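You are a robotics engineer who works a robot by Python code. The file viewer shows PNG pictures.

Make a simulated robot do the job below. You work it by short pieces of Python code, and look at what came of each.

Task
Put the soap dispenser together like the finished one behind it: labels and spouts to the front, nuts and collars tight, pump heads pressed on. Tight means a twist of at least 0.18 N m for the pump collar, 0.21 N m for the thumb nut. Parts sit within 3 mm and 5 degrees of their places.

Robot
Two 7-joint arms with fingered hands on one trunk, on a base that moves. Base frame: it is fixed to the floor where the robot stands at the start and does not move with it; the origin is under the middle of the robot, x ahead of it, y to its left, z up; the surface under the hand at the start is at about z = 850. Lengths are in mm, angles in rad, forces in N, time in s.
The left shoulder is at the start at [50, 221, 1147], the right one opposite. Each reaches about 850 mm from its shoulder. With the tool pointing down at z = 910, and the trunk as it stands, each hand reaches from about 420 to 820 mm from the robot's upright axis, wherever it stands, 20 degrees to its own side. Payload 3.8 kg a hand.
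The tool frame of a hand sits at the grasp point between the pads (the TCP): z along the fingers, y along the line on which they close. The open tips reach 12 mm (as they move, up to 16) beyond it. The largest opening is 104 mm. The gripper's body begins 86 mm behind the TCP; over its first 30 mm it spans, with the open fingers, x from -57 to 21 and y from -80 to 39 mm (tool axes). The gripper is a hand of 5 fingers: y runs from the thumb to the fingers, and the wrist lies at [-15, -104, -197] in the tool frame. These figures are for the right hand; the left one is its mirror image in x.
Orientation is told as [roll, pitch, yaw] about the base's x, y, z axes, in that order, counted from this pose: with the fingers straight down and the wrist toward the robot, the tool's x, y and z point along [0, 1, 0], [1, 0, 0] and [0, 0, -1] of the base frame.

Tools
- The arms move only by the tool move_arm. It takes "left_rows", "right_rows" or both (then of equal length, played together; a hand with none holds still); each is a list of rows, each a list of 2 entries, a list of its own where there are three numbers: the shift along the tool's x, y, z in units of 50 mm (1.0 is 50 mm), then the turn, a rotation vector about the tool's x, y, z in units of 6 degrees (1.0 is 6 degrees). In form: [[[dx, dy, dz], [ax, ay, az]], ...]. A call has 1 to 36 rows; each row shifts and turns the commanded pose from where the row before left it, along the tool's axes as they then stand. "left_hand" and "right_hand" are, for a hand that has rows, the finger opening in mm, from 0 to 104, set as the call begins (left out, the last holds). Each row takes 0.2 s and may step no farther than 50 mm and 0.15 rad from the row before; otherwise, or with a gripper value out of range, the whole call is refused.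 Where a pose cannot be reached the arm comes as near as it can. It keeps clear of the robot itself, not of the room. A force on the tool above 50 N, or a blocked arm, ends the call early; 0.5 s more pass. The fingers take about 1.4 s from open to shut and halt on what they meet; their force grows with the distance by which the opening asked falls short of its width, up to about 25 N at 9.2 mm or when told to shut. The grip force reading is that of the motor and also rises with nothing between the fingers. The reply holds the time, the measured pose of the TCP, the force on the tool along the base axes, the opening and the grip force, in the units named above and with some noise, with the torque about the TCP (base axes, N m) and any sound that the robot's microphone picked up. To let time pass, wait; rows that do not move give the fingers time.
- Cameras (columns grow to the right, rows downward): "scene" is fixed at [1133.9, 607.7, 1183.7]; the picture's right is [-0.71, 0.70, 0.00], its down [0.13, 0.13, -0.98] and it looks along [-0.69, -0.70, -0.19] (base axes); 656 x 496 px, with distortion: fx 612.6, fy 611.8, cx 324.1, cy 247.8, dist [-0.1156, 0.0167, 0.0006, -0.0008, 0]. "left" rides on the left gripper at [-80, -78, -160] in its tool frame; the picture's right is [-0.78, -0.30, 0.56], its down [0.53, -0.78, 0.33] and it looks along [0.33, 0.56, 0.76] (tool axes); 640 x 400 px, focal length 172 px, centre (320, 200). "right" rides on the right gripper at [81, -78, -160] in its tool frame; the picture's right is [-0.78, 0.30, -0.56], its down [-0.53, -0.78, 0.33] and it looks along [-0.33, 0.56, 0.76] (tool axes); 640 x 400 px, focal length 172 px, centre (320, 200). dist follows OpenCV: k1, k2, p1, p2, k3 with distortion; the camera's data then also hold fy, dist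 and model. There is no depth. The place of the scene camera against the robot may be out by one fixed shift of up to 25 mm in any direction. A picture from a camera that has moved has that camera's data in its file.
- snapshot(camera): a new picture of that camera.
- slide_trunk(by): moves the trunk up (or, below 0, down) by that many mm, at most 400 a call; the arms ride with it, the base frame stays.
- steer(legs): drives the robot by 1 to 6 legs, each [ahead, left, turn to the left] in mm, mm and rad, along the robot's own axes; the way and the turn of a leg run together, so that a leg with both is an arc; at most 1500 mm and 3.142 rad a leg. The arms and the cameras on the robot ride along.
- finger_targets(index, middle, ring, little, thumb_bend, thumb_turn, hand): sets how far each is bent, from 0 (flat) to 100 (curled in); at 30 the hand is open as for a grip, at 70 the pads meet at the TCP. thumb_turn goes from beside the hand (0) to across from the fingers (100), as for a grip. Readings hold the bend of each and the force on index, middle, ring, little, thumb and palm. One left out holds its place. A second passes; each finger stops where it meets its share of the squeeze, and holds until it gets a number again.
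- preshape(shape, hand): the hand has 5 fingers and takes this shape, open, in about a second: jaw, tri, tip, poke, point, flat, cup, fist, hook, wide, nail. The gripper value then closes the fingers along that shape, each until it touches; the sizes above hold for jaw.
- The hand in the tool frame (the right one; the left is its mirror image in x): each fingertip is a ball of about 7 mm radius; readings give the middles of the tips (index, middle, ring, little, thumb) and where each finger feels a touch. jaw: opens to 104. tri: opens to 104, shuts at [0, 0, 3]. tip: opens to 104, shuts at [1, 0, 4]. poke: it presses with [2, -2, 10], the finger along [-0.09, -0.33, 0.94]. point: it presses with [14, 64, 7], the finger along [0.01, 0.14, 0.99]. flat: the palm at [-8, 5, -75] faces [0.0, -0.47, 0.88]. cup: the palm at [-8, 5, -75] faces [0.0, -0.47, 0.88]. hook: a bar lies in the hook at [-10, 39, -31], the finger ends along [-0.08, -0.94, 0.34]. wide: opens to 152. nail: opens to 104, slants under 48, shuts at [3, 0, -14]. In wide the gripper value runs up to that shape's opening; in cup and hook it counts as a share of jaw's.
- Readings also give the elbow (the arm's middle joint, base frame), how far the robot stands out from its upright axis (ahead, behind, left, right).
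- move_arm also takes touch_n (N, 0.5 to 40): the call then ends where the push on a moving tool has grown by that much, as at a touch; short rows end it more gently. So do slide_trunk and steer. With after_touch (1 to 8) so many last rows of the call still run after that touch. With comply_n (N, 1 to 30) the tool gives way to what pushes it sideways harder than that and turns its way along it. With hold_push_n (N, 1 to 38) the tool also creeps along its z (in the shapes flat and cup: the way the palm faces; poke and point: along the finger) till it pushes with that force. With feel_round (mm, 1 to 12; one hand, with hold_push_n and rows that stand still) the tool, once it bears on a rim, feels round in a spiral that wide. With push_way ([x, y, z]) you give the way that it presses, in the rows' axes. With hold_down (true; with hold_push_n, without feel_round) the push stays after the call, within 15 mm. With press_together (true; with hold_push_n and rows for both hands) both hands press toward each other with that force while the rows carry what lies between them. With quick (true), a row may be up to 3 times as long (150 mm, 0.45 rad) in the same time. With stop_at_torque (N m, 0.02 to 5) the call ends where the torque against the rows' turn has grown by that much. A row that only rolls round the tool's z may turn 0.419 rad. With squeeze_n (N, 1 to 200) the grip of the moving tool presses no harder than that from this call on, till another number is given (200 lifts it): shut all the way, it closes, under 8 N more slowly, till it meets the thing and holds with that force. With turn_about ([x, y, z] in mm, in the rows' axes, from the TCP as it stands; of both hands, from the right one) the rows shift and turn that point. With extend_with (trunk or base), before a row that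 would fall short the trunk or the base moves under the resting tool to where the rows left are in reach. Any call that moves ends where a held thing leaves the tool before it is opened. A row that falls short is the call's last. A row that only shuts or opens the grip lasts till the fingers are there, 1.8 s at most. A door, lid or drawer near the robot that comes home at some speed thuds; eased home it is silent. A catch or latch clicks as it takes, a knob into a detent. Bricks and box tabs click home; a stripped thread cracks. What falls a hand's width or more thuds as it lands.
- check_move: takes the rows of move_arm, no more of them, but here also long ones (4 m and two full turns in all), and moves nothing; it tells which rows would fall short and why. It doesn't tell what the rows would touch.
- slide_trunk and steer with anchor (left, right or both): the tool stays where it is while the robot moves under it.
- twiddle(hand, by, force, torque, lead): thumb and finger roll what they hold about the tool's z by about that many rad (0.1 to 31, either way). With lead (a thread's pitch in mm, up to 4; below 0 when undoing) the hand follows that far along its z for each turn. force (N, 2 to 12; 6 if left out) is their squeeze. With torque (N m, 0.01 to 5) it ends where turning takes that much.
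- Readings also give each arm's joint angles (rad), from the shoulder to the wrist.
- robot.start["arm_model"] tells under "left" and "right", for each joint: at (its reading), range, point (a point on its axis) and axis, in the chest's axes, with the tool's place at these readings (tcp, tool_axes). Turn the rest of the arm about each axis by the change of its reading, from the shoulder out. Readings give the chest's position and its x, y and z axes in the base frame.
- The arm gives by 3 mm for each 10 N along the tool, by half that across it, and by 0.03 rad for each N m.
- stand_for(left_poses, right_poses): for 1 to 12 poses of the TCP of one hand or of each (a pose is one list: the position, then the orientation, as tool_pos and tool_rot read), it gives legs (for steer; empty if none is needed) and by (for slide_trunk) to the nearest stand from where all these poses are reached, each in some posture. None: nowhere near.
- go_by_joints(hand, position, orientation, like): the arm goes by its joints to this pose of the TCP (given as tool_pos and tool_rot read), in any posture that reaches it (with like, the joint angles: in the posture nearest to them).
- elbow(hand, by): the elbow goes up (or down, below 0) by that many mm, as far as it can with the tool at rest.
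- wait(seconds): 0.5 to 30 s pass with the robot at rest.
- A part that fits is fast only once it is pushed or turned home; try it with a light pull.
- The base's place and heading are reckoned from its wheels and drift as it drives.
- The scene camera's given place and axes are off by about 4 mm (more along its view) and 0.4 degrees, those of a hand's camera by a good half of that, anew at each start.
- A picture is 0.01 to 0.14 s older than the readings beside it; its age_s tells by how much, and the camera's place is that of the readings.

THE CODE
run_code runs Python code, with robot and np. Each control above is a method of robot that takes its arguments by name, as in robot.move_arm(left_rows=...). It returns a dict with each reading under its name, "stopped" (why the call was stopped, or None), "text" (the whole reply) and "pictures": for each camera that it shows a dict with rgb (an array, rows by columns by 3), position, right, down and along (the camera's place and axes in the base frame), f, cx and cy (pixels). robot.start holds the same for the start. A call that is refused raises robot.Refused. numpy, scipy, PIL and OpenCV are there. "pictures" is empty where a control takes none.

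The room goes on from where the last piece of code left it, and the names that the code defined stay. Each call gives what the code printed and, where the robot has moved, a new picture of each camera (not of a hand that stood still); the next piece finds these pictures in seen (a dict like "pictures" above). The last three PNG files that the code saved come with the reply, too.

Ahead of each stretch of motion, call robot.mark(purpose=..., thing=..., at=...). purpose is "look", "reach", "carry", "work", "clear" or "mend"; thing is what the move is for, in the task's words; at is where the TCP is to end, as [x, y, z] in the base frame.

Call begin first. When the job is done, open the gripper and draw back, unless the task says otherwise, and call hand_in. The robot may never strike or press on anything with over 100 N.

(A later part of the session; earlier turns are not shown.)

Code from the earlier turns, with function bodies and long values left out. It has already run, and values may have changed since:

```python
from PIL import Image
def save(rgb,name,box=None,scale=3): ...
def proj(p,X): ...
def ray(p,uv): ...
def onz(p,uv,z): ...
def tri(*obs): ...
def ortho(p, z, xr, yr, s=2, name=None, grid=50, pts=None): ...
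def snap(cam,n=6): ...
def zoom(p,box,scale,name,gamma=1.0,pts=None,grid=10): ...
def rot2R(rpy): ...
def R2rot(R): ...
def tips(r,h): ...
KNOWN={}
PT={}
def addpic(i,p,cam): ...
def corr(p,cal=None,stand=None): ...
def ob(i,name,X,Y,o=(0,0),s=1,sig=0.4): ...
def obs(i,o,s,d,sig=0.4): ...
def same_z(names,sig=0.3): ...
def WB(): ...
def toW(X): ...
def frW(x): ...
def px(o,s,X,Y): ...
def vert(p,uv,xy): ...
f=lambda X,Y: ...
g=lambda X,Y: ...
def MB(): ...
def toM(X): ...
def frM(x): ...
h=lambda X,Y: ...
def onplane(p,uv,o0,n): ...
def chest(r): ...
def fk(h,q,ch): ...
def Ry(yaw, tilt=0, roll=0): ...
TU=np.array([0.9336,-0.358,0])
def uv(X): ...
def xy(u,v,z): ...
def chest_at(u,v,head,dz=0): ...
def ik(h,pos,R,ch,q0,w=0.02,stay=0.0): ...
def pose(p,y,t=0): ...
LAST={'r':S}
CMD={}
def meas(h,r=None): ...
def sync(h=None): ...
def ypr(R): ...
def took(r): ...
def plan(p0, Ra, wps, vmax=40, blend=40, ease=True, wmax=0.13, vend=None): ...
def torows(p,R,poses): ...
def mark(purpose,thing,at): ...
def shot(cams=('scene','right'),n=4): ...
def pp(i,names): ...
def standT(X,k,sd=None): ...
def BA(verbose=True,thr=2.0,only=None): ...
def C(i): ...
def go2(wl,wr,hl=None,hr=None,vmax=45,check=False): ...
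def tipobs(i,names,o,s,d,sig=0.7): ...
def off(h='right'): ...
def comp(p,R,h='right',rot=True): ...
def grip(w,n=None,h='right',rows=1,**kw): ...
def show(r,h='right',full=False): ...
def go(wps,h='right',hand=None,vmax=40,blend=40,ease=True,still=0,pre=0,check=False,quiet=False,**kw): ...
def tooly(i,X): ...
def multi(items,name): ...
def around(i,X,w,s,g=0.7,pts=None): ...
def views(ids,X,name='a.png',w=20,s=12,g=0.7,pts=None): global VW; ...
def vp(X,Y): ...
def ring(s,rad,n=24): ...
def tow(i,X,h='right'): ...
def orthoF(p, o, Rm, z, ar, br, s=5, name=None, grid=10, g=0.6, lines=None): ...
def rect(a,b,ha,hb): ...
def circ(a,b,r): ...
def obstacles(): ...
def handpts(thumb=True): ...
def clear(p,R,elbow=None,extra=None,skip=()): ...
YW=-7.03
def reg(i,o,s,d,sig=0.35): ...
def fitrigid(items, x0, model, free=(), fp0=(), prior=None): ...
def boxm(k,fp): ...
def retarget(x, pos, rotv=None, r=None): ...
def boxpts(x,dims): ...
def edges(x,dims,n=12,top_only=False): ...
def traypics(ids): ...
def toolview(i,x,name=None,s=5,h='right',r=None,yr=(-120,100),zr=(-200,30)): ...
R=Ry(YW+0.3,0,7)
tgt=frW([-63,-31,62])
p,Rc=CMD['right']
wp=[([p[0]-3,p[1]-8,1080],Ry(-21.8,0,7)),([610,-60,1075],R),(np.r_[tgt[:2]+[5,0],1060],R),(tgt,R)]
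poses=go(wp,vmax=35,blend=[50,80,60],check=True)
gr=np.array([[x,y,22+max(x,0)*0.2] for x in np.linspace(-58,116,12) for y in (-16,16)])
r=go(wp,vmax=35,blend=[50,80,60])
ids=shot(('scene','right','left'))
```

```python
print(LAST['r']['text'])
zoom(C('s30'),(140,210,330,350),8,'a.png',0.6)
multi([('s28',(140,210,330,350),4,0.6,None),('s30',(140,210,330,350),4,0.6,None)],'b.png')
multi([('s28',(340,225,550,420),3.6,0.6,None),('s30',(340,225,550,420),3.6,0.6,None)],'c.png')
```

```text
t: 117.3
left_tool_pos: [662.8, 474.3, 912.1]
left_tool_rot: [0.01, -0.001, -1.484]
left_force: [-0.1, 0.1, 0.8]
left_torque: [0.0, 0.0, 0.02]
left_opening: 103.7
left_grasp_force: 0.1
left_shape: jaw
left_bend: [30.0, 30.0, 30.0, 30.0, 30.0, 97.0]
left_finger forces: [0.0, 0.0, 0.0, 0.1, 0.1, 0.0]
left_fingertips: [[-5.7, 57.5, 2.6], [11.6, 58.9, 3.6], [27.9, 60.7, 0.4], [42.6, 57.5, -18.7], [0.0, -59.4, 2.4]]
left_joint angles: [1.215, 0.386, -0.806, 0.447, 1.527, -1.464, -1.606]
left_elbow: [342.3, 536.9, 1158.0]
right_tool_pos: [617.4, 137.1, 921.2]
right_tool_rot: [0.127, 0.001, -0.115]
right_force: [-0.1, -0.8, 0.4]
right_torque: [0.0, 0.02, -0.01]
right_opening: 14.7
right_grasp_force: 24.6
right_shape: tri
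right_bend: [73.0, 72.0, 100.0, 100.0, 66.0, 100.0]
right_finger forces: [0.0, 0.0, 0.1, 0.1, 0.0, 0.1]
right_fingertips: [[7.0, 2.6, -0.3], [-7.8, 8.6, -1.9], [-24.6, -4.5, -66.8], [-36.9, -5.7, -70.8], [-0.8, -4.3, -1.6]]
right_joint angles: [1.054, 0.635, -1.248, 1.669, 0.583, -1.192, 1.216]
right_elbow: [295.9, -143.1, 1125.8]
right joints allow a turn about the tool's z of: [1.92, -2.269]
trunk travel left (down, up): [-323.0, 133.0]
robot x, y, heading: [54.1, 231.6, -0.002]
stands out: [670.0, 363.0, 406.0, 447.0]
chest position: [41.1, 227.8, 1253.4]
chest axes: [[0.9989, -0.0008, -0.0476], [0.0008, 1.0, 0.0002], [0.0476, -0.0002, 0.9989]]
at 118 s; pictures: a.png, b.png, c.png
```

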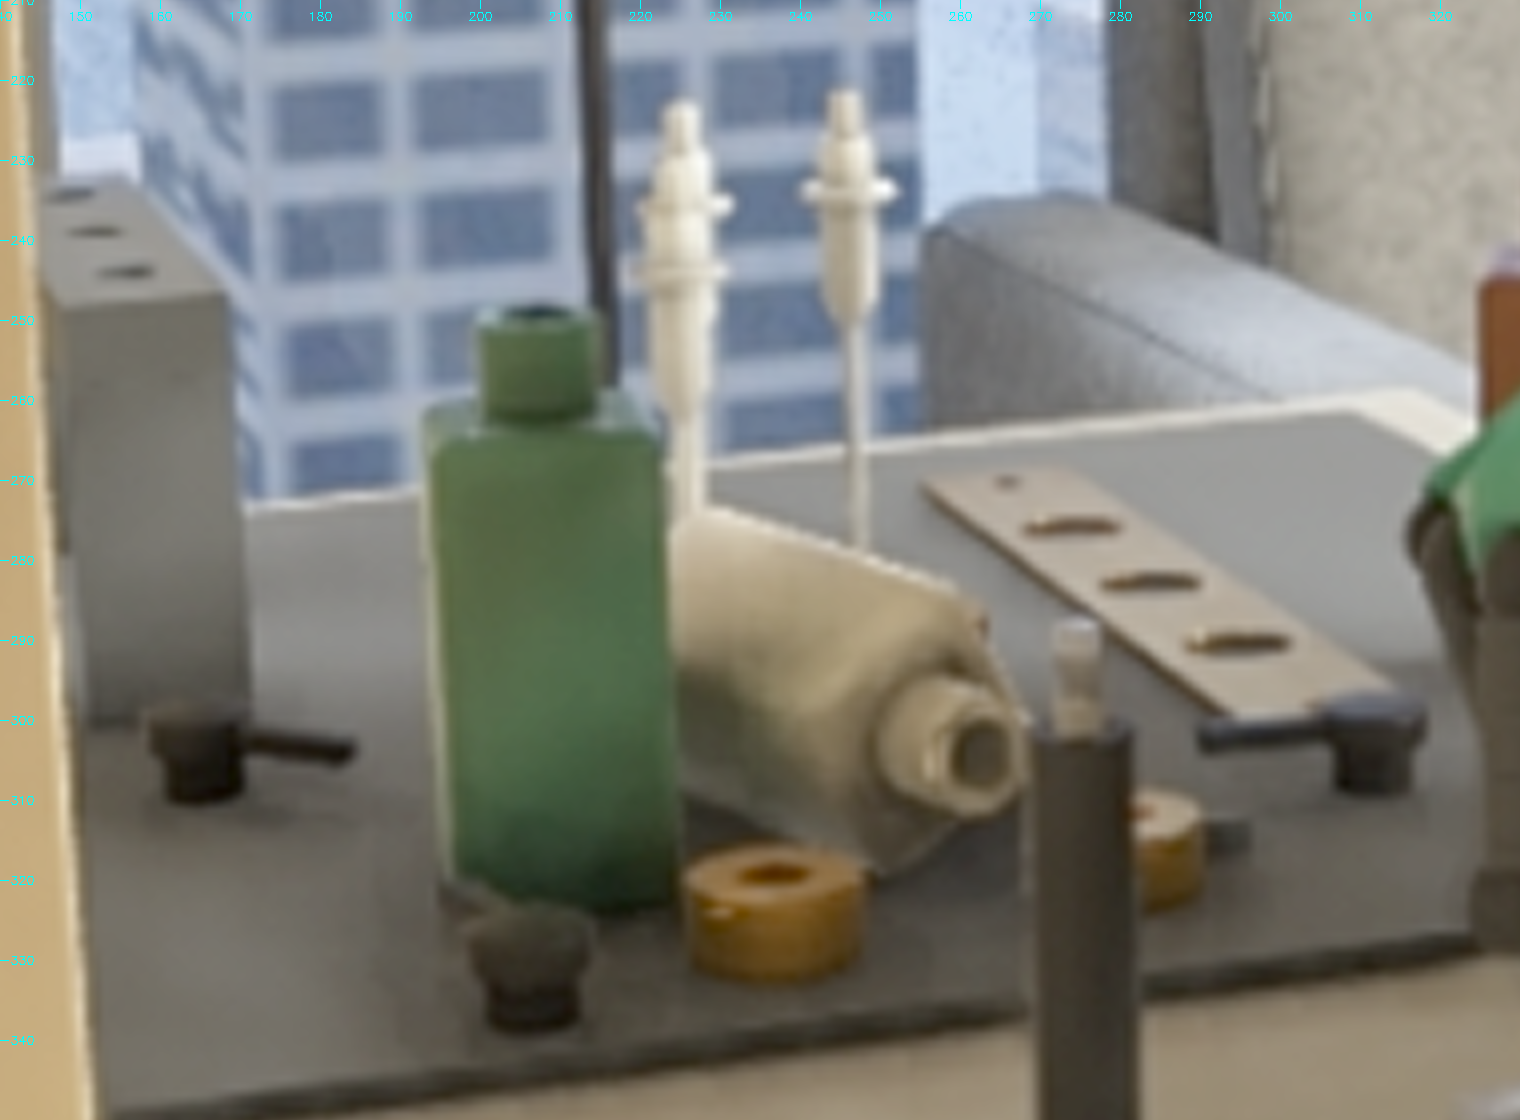

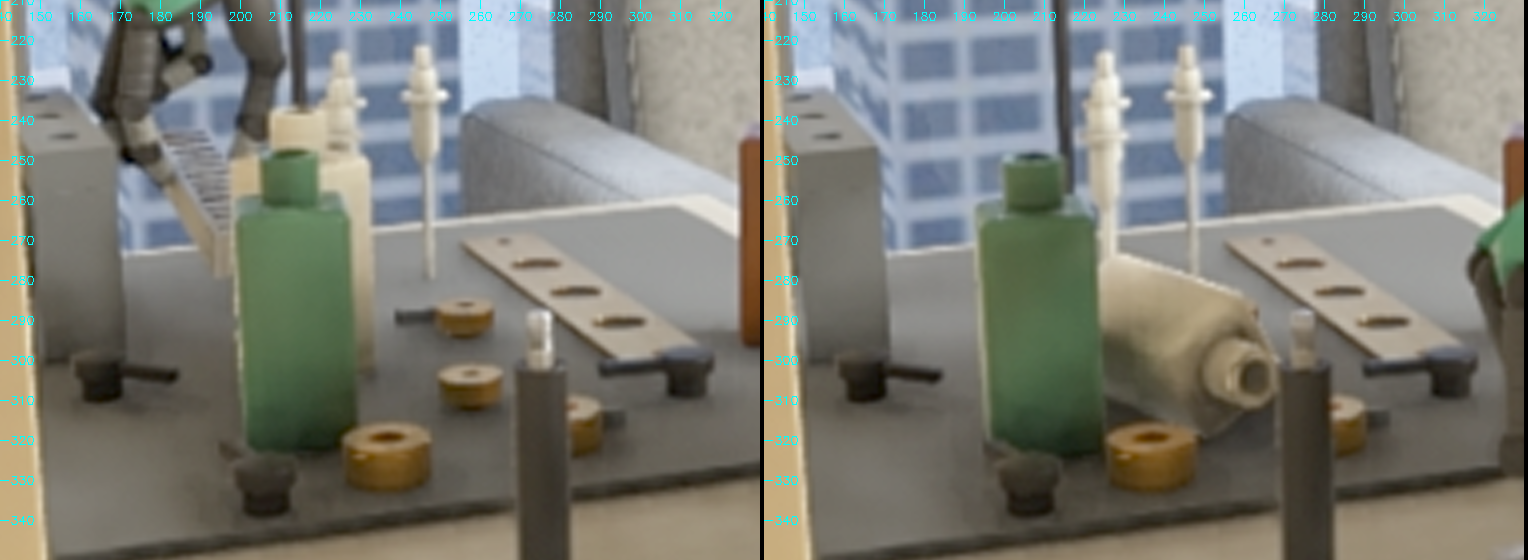

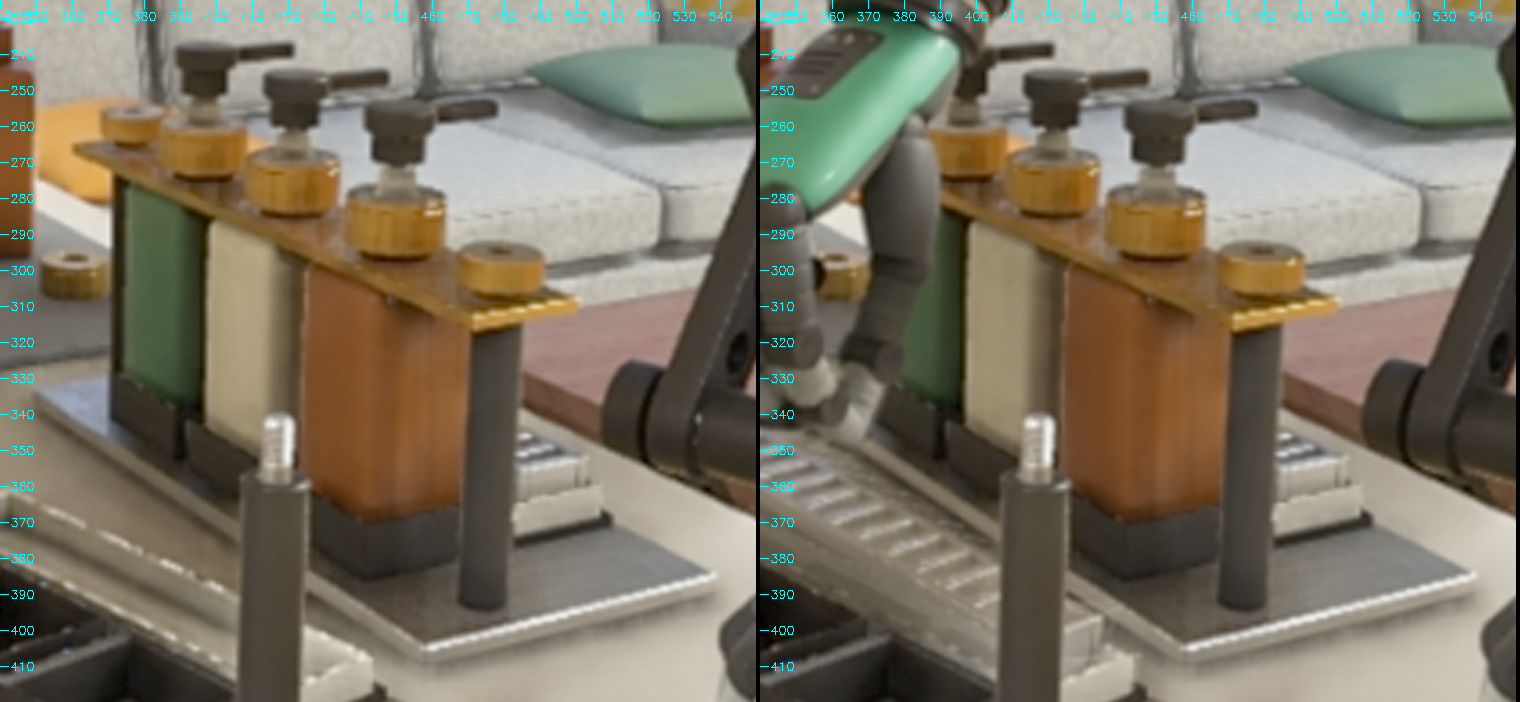

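```python
reg('r30',(170,120),6.5,dict(frFL=(160,591),s3BR=(745,274),mBL=(107,862),s3FL=(366,311),s3BL=(521,139),bFR=(1226,1121),frFR=(1054,1010)))
reg('l30',(260,30),9,dict(bFL=(714,999),frFL=(646,826),frBL=(468,947),mBL=(808,659),s1BR=(173,576)))
x=fitrigid([('s30',(290,300),8,dict(tBR=(246,380,0.8),tFR=(398,346,0.8),tFL=(1161,768))),
 ('r30',(170,120),6.5,dict(tBL=(378,397,0.8),tFL=(255,541))),
 ('l30',(260,30),9,dict(tBL=(410,812,0.8),tFL=(522,722,0.8),tFR=(428,262,0.8)))],[-61,0,10,0,0,0],boxm,fp0=[32.5,172,22.5],prior=lambda x:(x[6:]-[32.5,172.3,22.5])/0.3)
print(toW(boxpts(x,x[6:])))
P=np.vstack([edges(x,x[6:]),edges(np.r_[-61.5,0,0,0,0,0],[39.7,179.7,15.6],top_only=True)])
zoom(C('s30'),(310,335,455,435),10,'a.png',0.7,pts=proj(C('s30'),P))
zoom(C('r30'),(190,170,370,300),8,'b.png',0.9,pts=proj(C('r30'),P))
zoom(C('l30'),(285,50,345,145),12,'c.png',0.9,pts=proj(C('l30'),P));
```

```text
r30 reg [-0.43  0.46  0.82] [-0.23 -0.07  0.15] res [[0.5, 0.1], [0.1, 0.7], [-0.0, -0.1], [0.1, -0.5], [-0.6, 0.1], [-0.2, 0.3], [-0.2, -0.1]]
l30 reg [-0.36 -0.51  0.07] [ 0.14 -0.12  0.02] res [[0.6, -0.3], [-0.5, -0.5], [-0.5, -0.2], [-0.2, 0.7], [0.5, 0.0]]
pos W [-60.49  -6.98  12.58] rot(a,b,z) deg [-4.28 -2.72 -0.33] params [ 32.47 172.29  22.5 ] res/sig [-0.4  0.3  0.4  0.4 -0.4 -0.3 -0.6 -0.6  0.2 -0.1  0.2 -0.1  2.7  0.5 -0.2 -1.2 -0.1 -0.   0. ]
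[[-44.69  80.54  29.36]
 [-45.98 -91.26  42.19]
 [-77.12  80.67  27.81]
 [-78.41 -91.14  40.64]
 [-43.62  78.86   6.94]
 [-44.91 -92.94  19.77]
 [-76.06  78.99   5.39]
 [-77.35 -92.82  18.22]]
at 118 s; pictures: a.png, b.png, c.png
```

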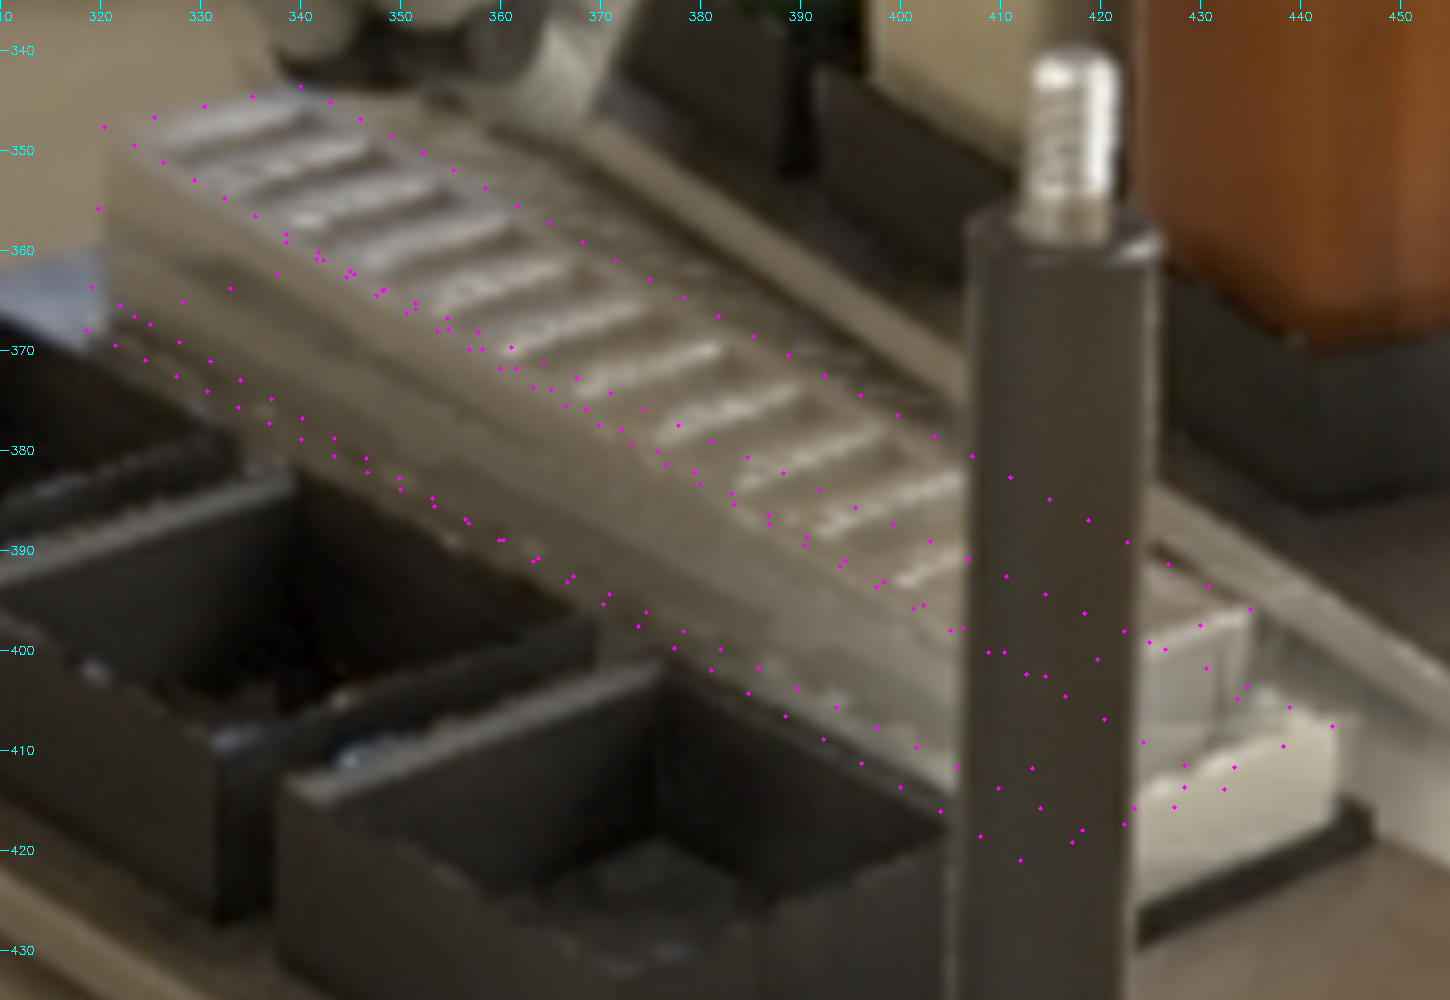

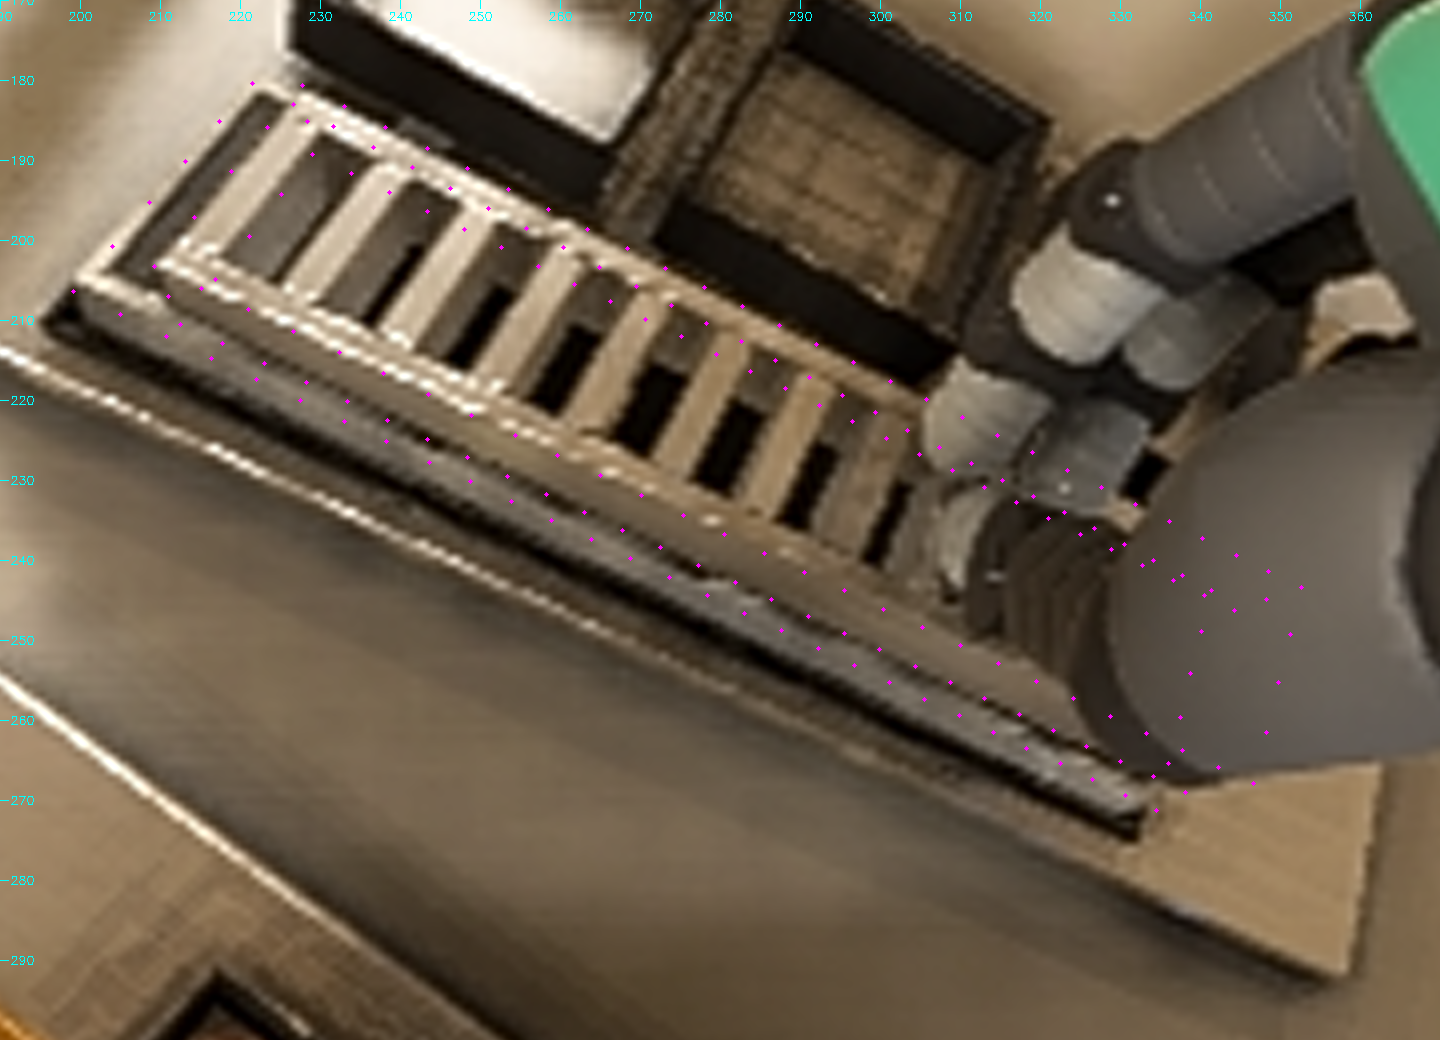

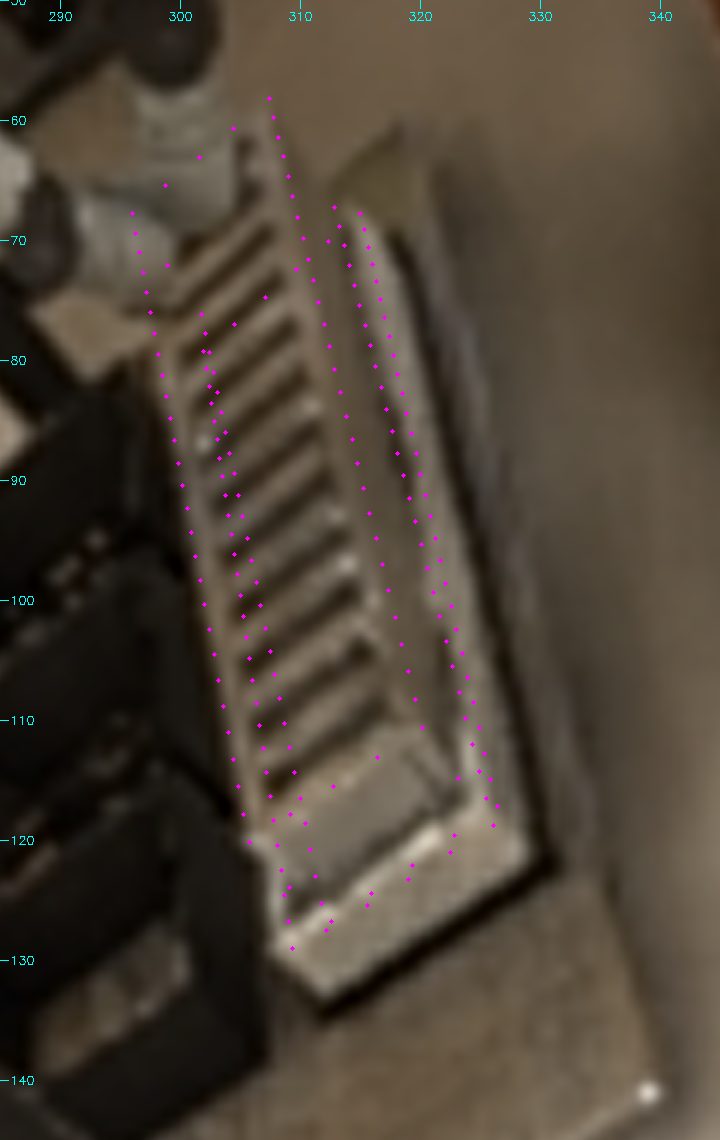

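```python
R=Ry(YW,0,9); mark('mend','grate',frW([-69,-98,37]))
print(clear(frW([-69,-114,37]),R,[300,-150,1110]),clear(frW([-69,-98,37]),R,[300,-150,1110]))
r=go([(frW([-69,-115,66]),R),(frW([-69,-115,37]),R)],vmax=20,blend=15,hand=4); show(r,'right',True); print(toW(tips(r,'right')))
p,Rc=CMD['right']; o,Rw=WB()
bt=toW(tips(r,'right'))[0,1]; d=(-92+7.6-7)-bt
r=go([(p+Rw@[0,d,0],Rc)],vmax=2.5,ease=False,touch_n=6); print(toW(tips(r,'right')))
ids=shot(('scene','right','left'))
P=np.vstack([edges(np.r_[-61.5,0,3,0,0,0],[32.5,172,24],top_only=True)])
zoom(C(ids[0]),(290,320,480,450),8,'a.png',0.7,pts=proj(C(ids[0]),P))
zoom(C(ids[2]),(275,40,365,150),9,'b.png',0.7,pts=proj(C(ids[2]),P));
```

```text
{'post1': 24, 'mhead': 33, 'mcollar': 44, 'mplate': 53} {'post1': 25, 'mhead': 28, 'mcollar': 40, 'mplate': 50}
t=119.9 right pos [599.1  53.5 896.2] yaw/tilt/roll [-7.16  0.06  8.54] F [0.4, -0.3, 0.6] T [-0.01, 0.01, 0.02] open 4.9 grip 0.0 ff [0.0, 0.0, 0.0, 0.0, 0.1, 0.0] elbow [253.2, -199.8, 1134.1] stopped=None
    cmd-meas [ 4.1 -0.7 -0.4] [ 0.45 -0.11  0.13] rows 8
t=119.9 right pos [599.1  53.5 896.2] yaw/tilt/roll [-7.16  0.06  8.54] F [0.4, -0.3, 0.6] T [-0.01, 0.01, 0.02] open 4.9 grip 0.0 ff [0.0, 0.0, 0.0, 0.0, 0.1, 0.0] elbow [253.2, -199.8, 1134.1] stopped=None
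    tips [[8.9, 9.5, 3.3], [-7.8, 8.5, 3.9], [-24.9, -7.5, -55.4], [-36.3, -7.1, -63.0], [0.1, -9.6, 2.7]] q [0.97, 0.873, -1.227, 1.756, 0.63, -1.026, 1.171] chest [39.6, 227.0, 1252.4]
[[ -63.68 -105.52   35.45]
 [ -64.72 -121.94   32.37]
 [ -80.72 -147.62   88.49]
 [ -80.35 -160.02   94.32]
 [ -82.8  -114.27   34.75]]
t=121.6 right pos [602.8  69.2 894.4] yaw/tilt/roll [-7.16  0.06  8.54] F [0.5, -0.1, -0.3] T [0.01, 0.05, 0.0] open 4.9 grip 0.0 ff [0.0, 0.0, 0.1, 0.0, 0.0, 0.0] elbow [259.4, -192.5, 1127.4] stopped=None
    cmd-meas [ 2.2 -2.4  1.4] [ 0.45 -0.11  0.13] rows 6
[[ -61.93  -89.48   33.65]
 [ -62.97 -105.91   30.57]
 [ -78.97 -131.58   86.69]
 [ -78.59 -143.99   92.52]
 [ -81.05  -98.23   32.95]]
pics ['s31', 'r31', 'l31']
at 122 s; pictures: scene, right, a.png, b.png
```

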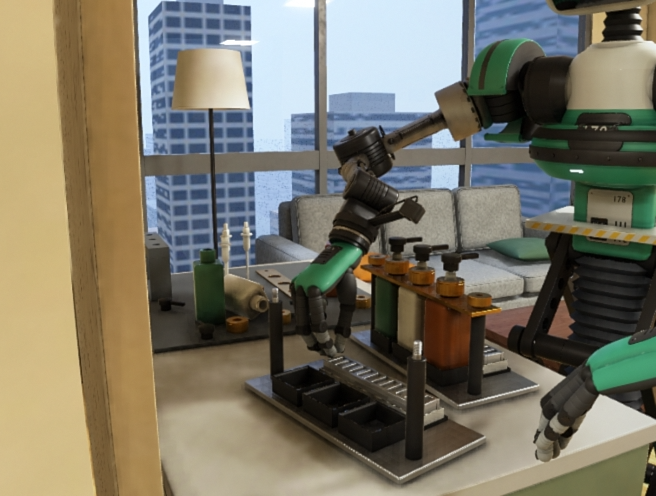

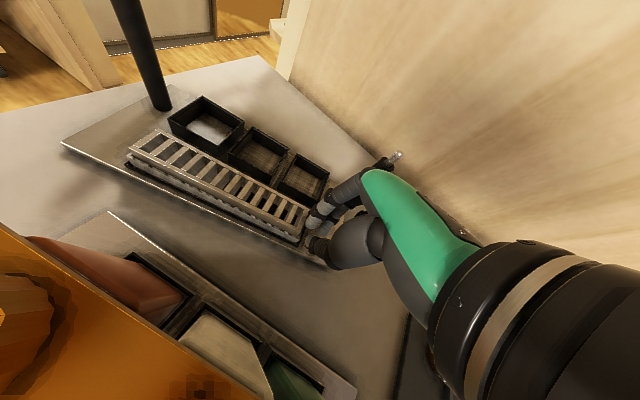

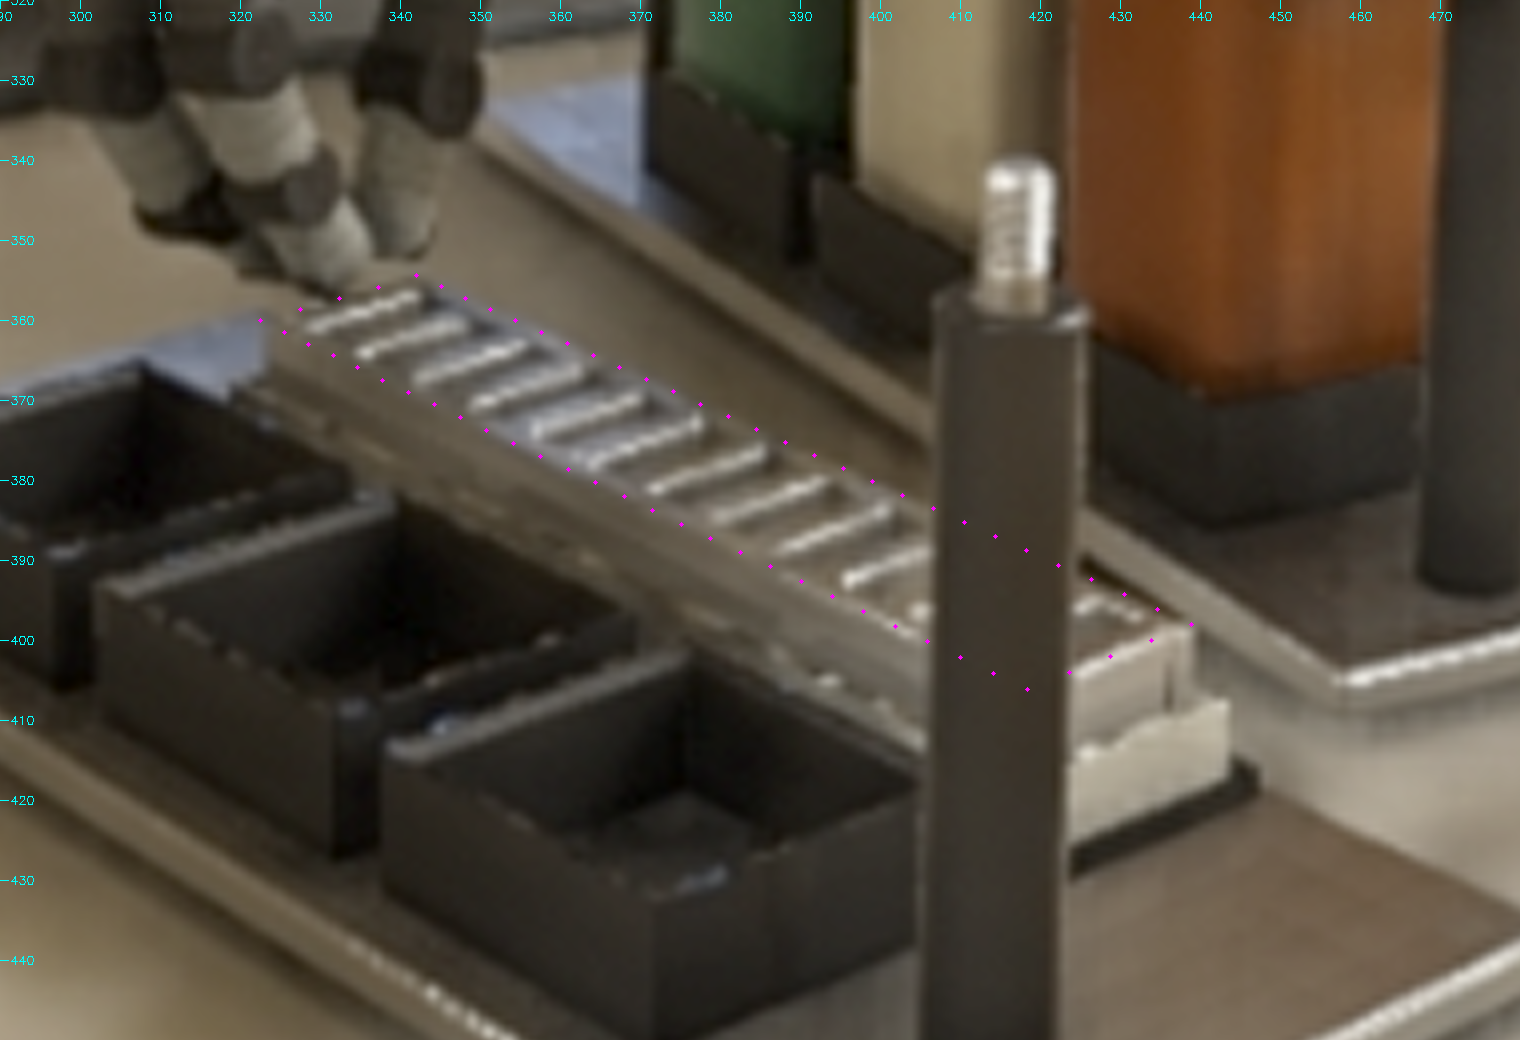

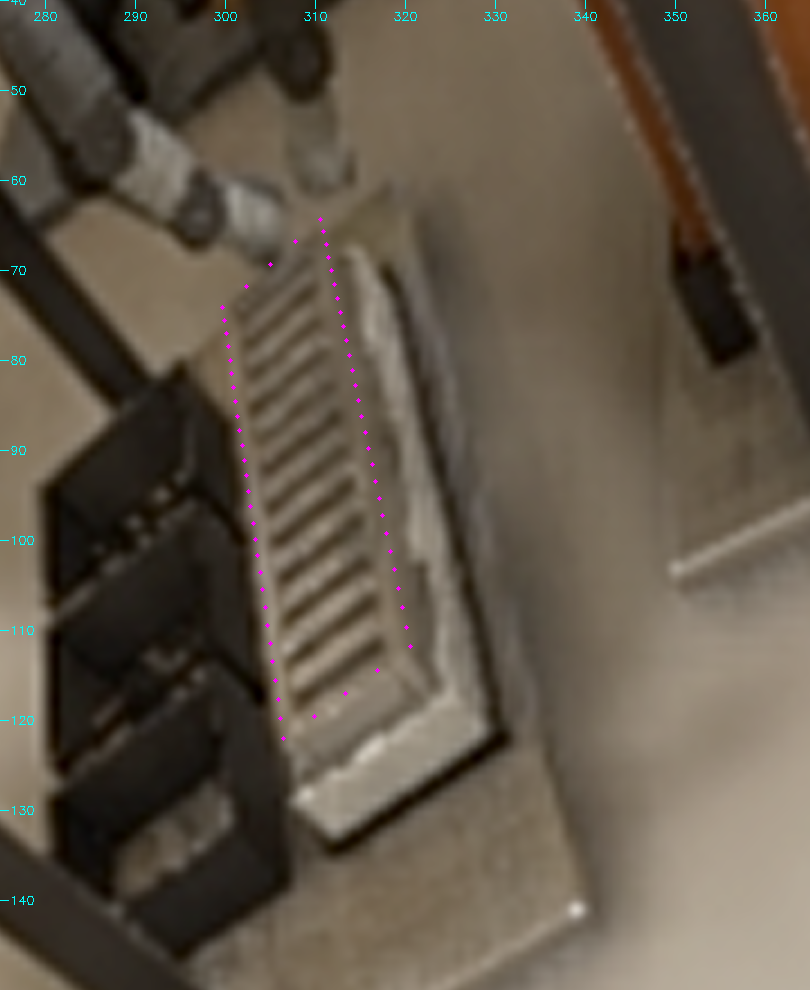

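```python
mark('clear','grate',[615,50,1040])
p,Rc=CMD['right']; R=Ry(52)
tgt=np.array([592,-232,1030])
mark('reach','green bottle',[592,-232,948])
wp=[(p+[3,-8,150],Ry(0,0,0)),(tgt,R)]
go(wp,check=True,blend=60)
r=go(wp,vmax=40,blend=60); show(r,'right',True)
ids=shot(('scene','right'))
alln=[n for n in PT if n not in KNOWN]
zoom(C(ids[1]),(100,130,400,400),5,'a.png',0.8,pts=pp(ids[1],alln))
ortho(C(ids[1]),890,(380,680),(-400,-100),4,'b.png',grid=20);
```

```text
13 every row is in reach
t=124.7 right pos [ 590.8 -231.2 1030.4] yaw/tilt/roll [51.91 -0.11  0.29] F [-0.5, -0.1, -0.5] T [-0.01, 0.02, -0.01] open 5.0 grip 0.0 ff [0.0, 0.0, 0.0, 0.1, 0.0, 0.1] elbow [215.4, -247.5, 1203.2] stopped=None
    cmd-meas [ 1.2 -0.8 -0.4] [-0.27 -0.15  0.09] rows 13
t=124.7 right pos [ 590.8 -231.2 1030.4] yaw/tilt/roll [51.91 -0.11  0.29] F [-0.5, -0.1, -0.5] T [-0.01, 0.02, -0.01] open 5.0 grip 0.0 ff [0.0, 0.0, 0.0, 0.1, 0.0, 0.1] elbow [215.4, -247.5, 1203.2] stopped=None
    tips [[8.9, 9.5, 3.3], [-7.8, 8.5, 3.9], [-24.9, -7.5, -55.4], [-36.3, -7.1, -63.0], [0.1, -9.6, 2.7]] q [1.166, 1.131, -0.93, 1.059, 1.866, -1.354, -1.087] chest [39.6, 226.9, 1252.2]
pics ['s32', 'r32']
at 125 s; pictures: scene, right, a.png, b.png
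```

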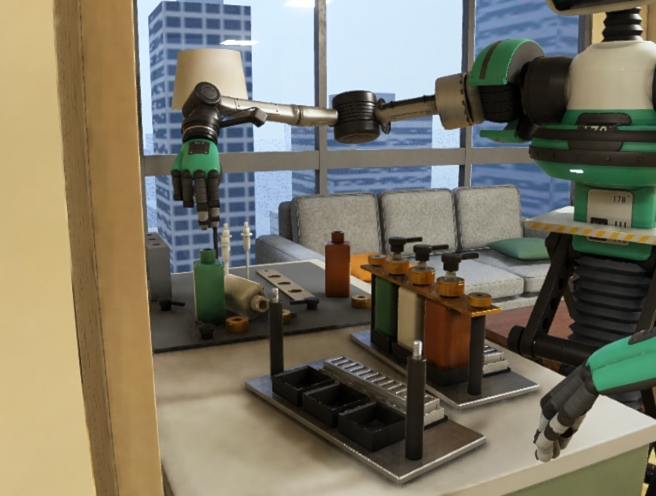

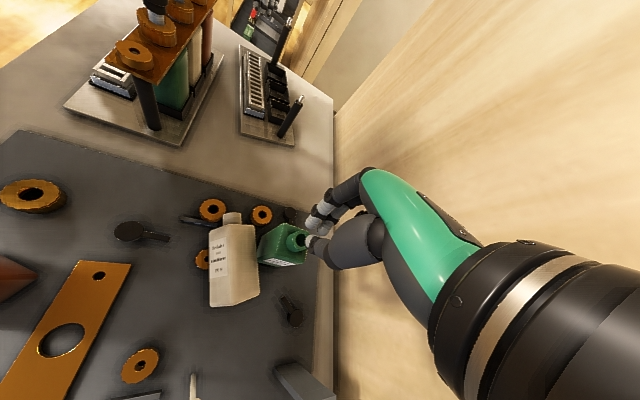

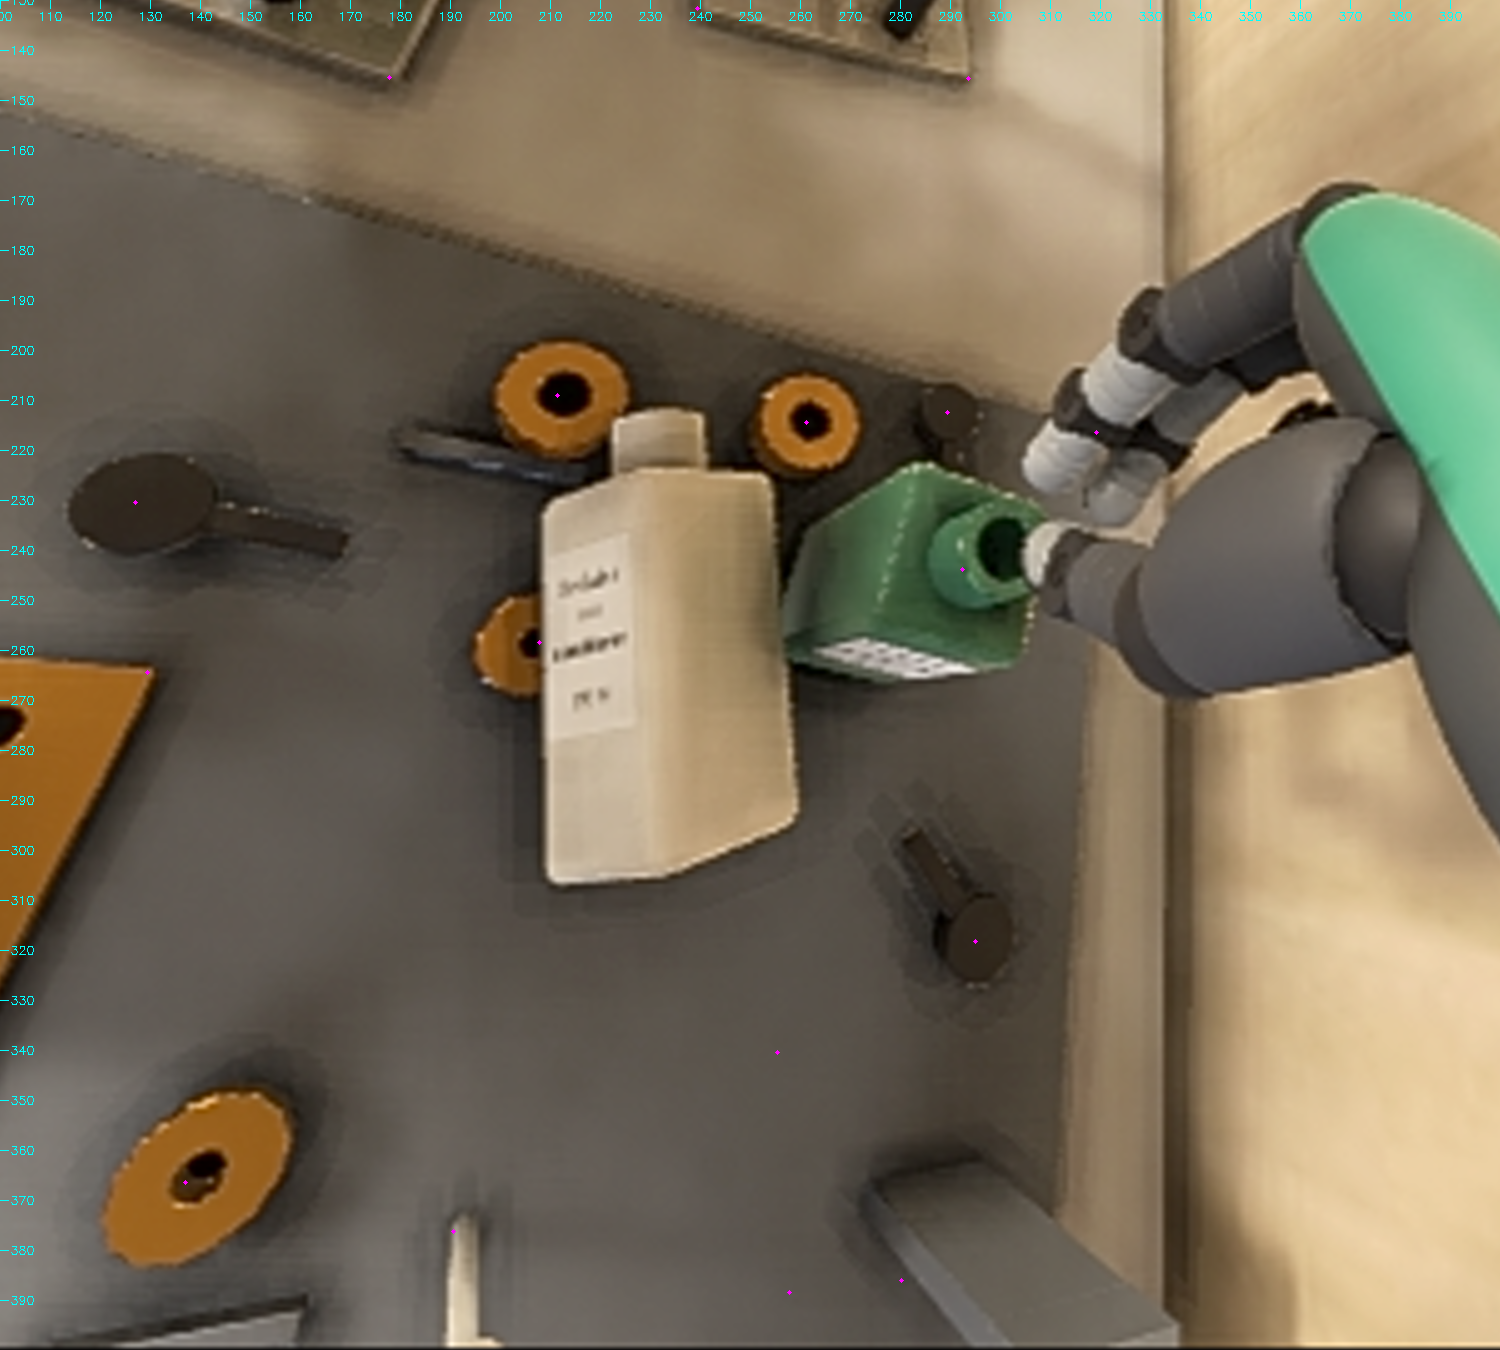

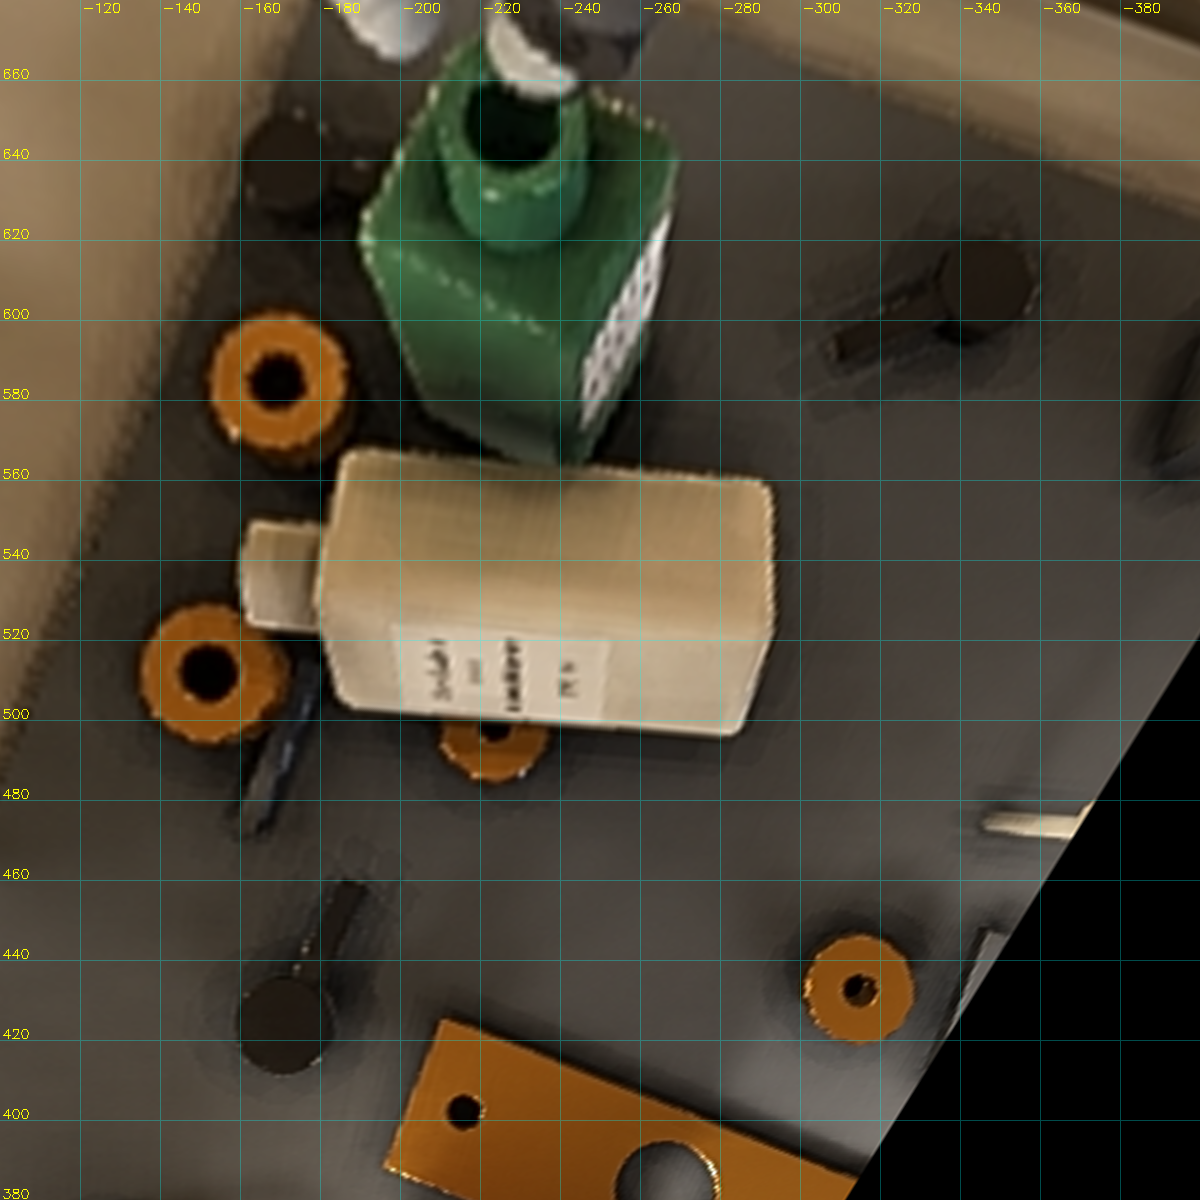

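```python
reg('r32',(100,130),5,dict(mBR=(398,75),bBR=(968,76),colA=(810,421),headA=(948,412),headC=(143,504),headB=(979,939),pl_c1=(154,668),pump1b=(464,1222)))
I3=np.eye(3)
a=orthoF(C('r32'),np.zeros(3),I3,962,(550,640),(-280,-190),8,None,g=0.7)
b=orthoF(C('r32'),np.zeros(3),I3,984.5,(550,640),(-280,-190),8,None,g=0.7)
Image.fromarray(np.hstack([a,b])).save('a.png')
zoom(C('s32'),(185,235,285,335),11,'b.png',0.6)
zoom(C('r32'),(195,200,315,320),10,'c.png',1.0);
```

```text
r32 reg [-0.22 -0.16 -0.61] [-0.13 -0.14  0.04] res [[-0.9, 0.3], [0.4, 0.1], [-0.1, -0.2], [0.4, -0.3], [0.2, -0.6], [-0.1, -0.3], [0.5, 0.3], [-0.5, 0.5]]
at 125 s; pictures: a.png, b.png, c.png
```

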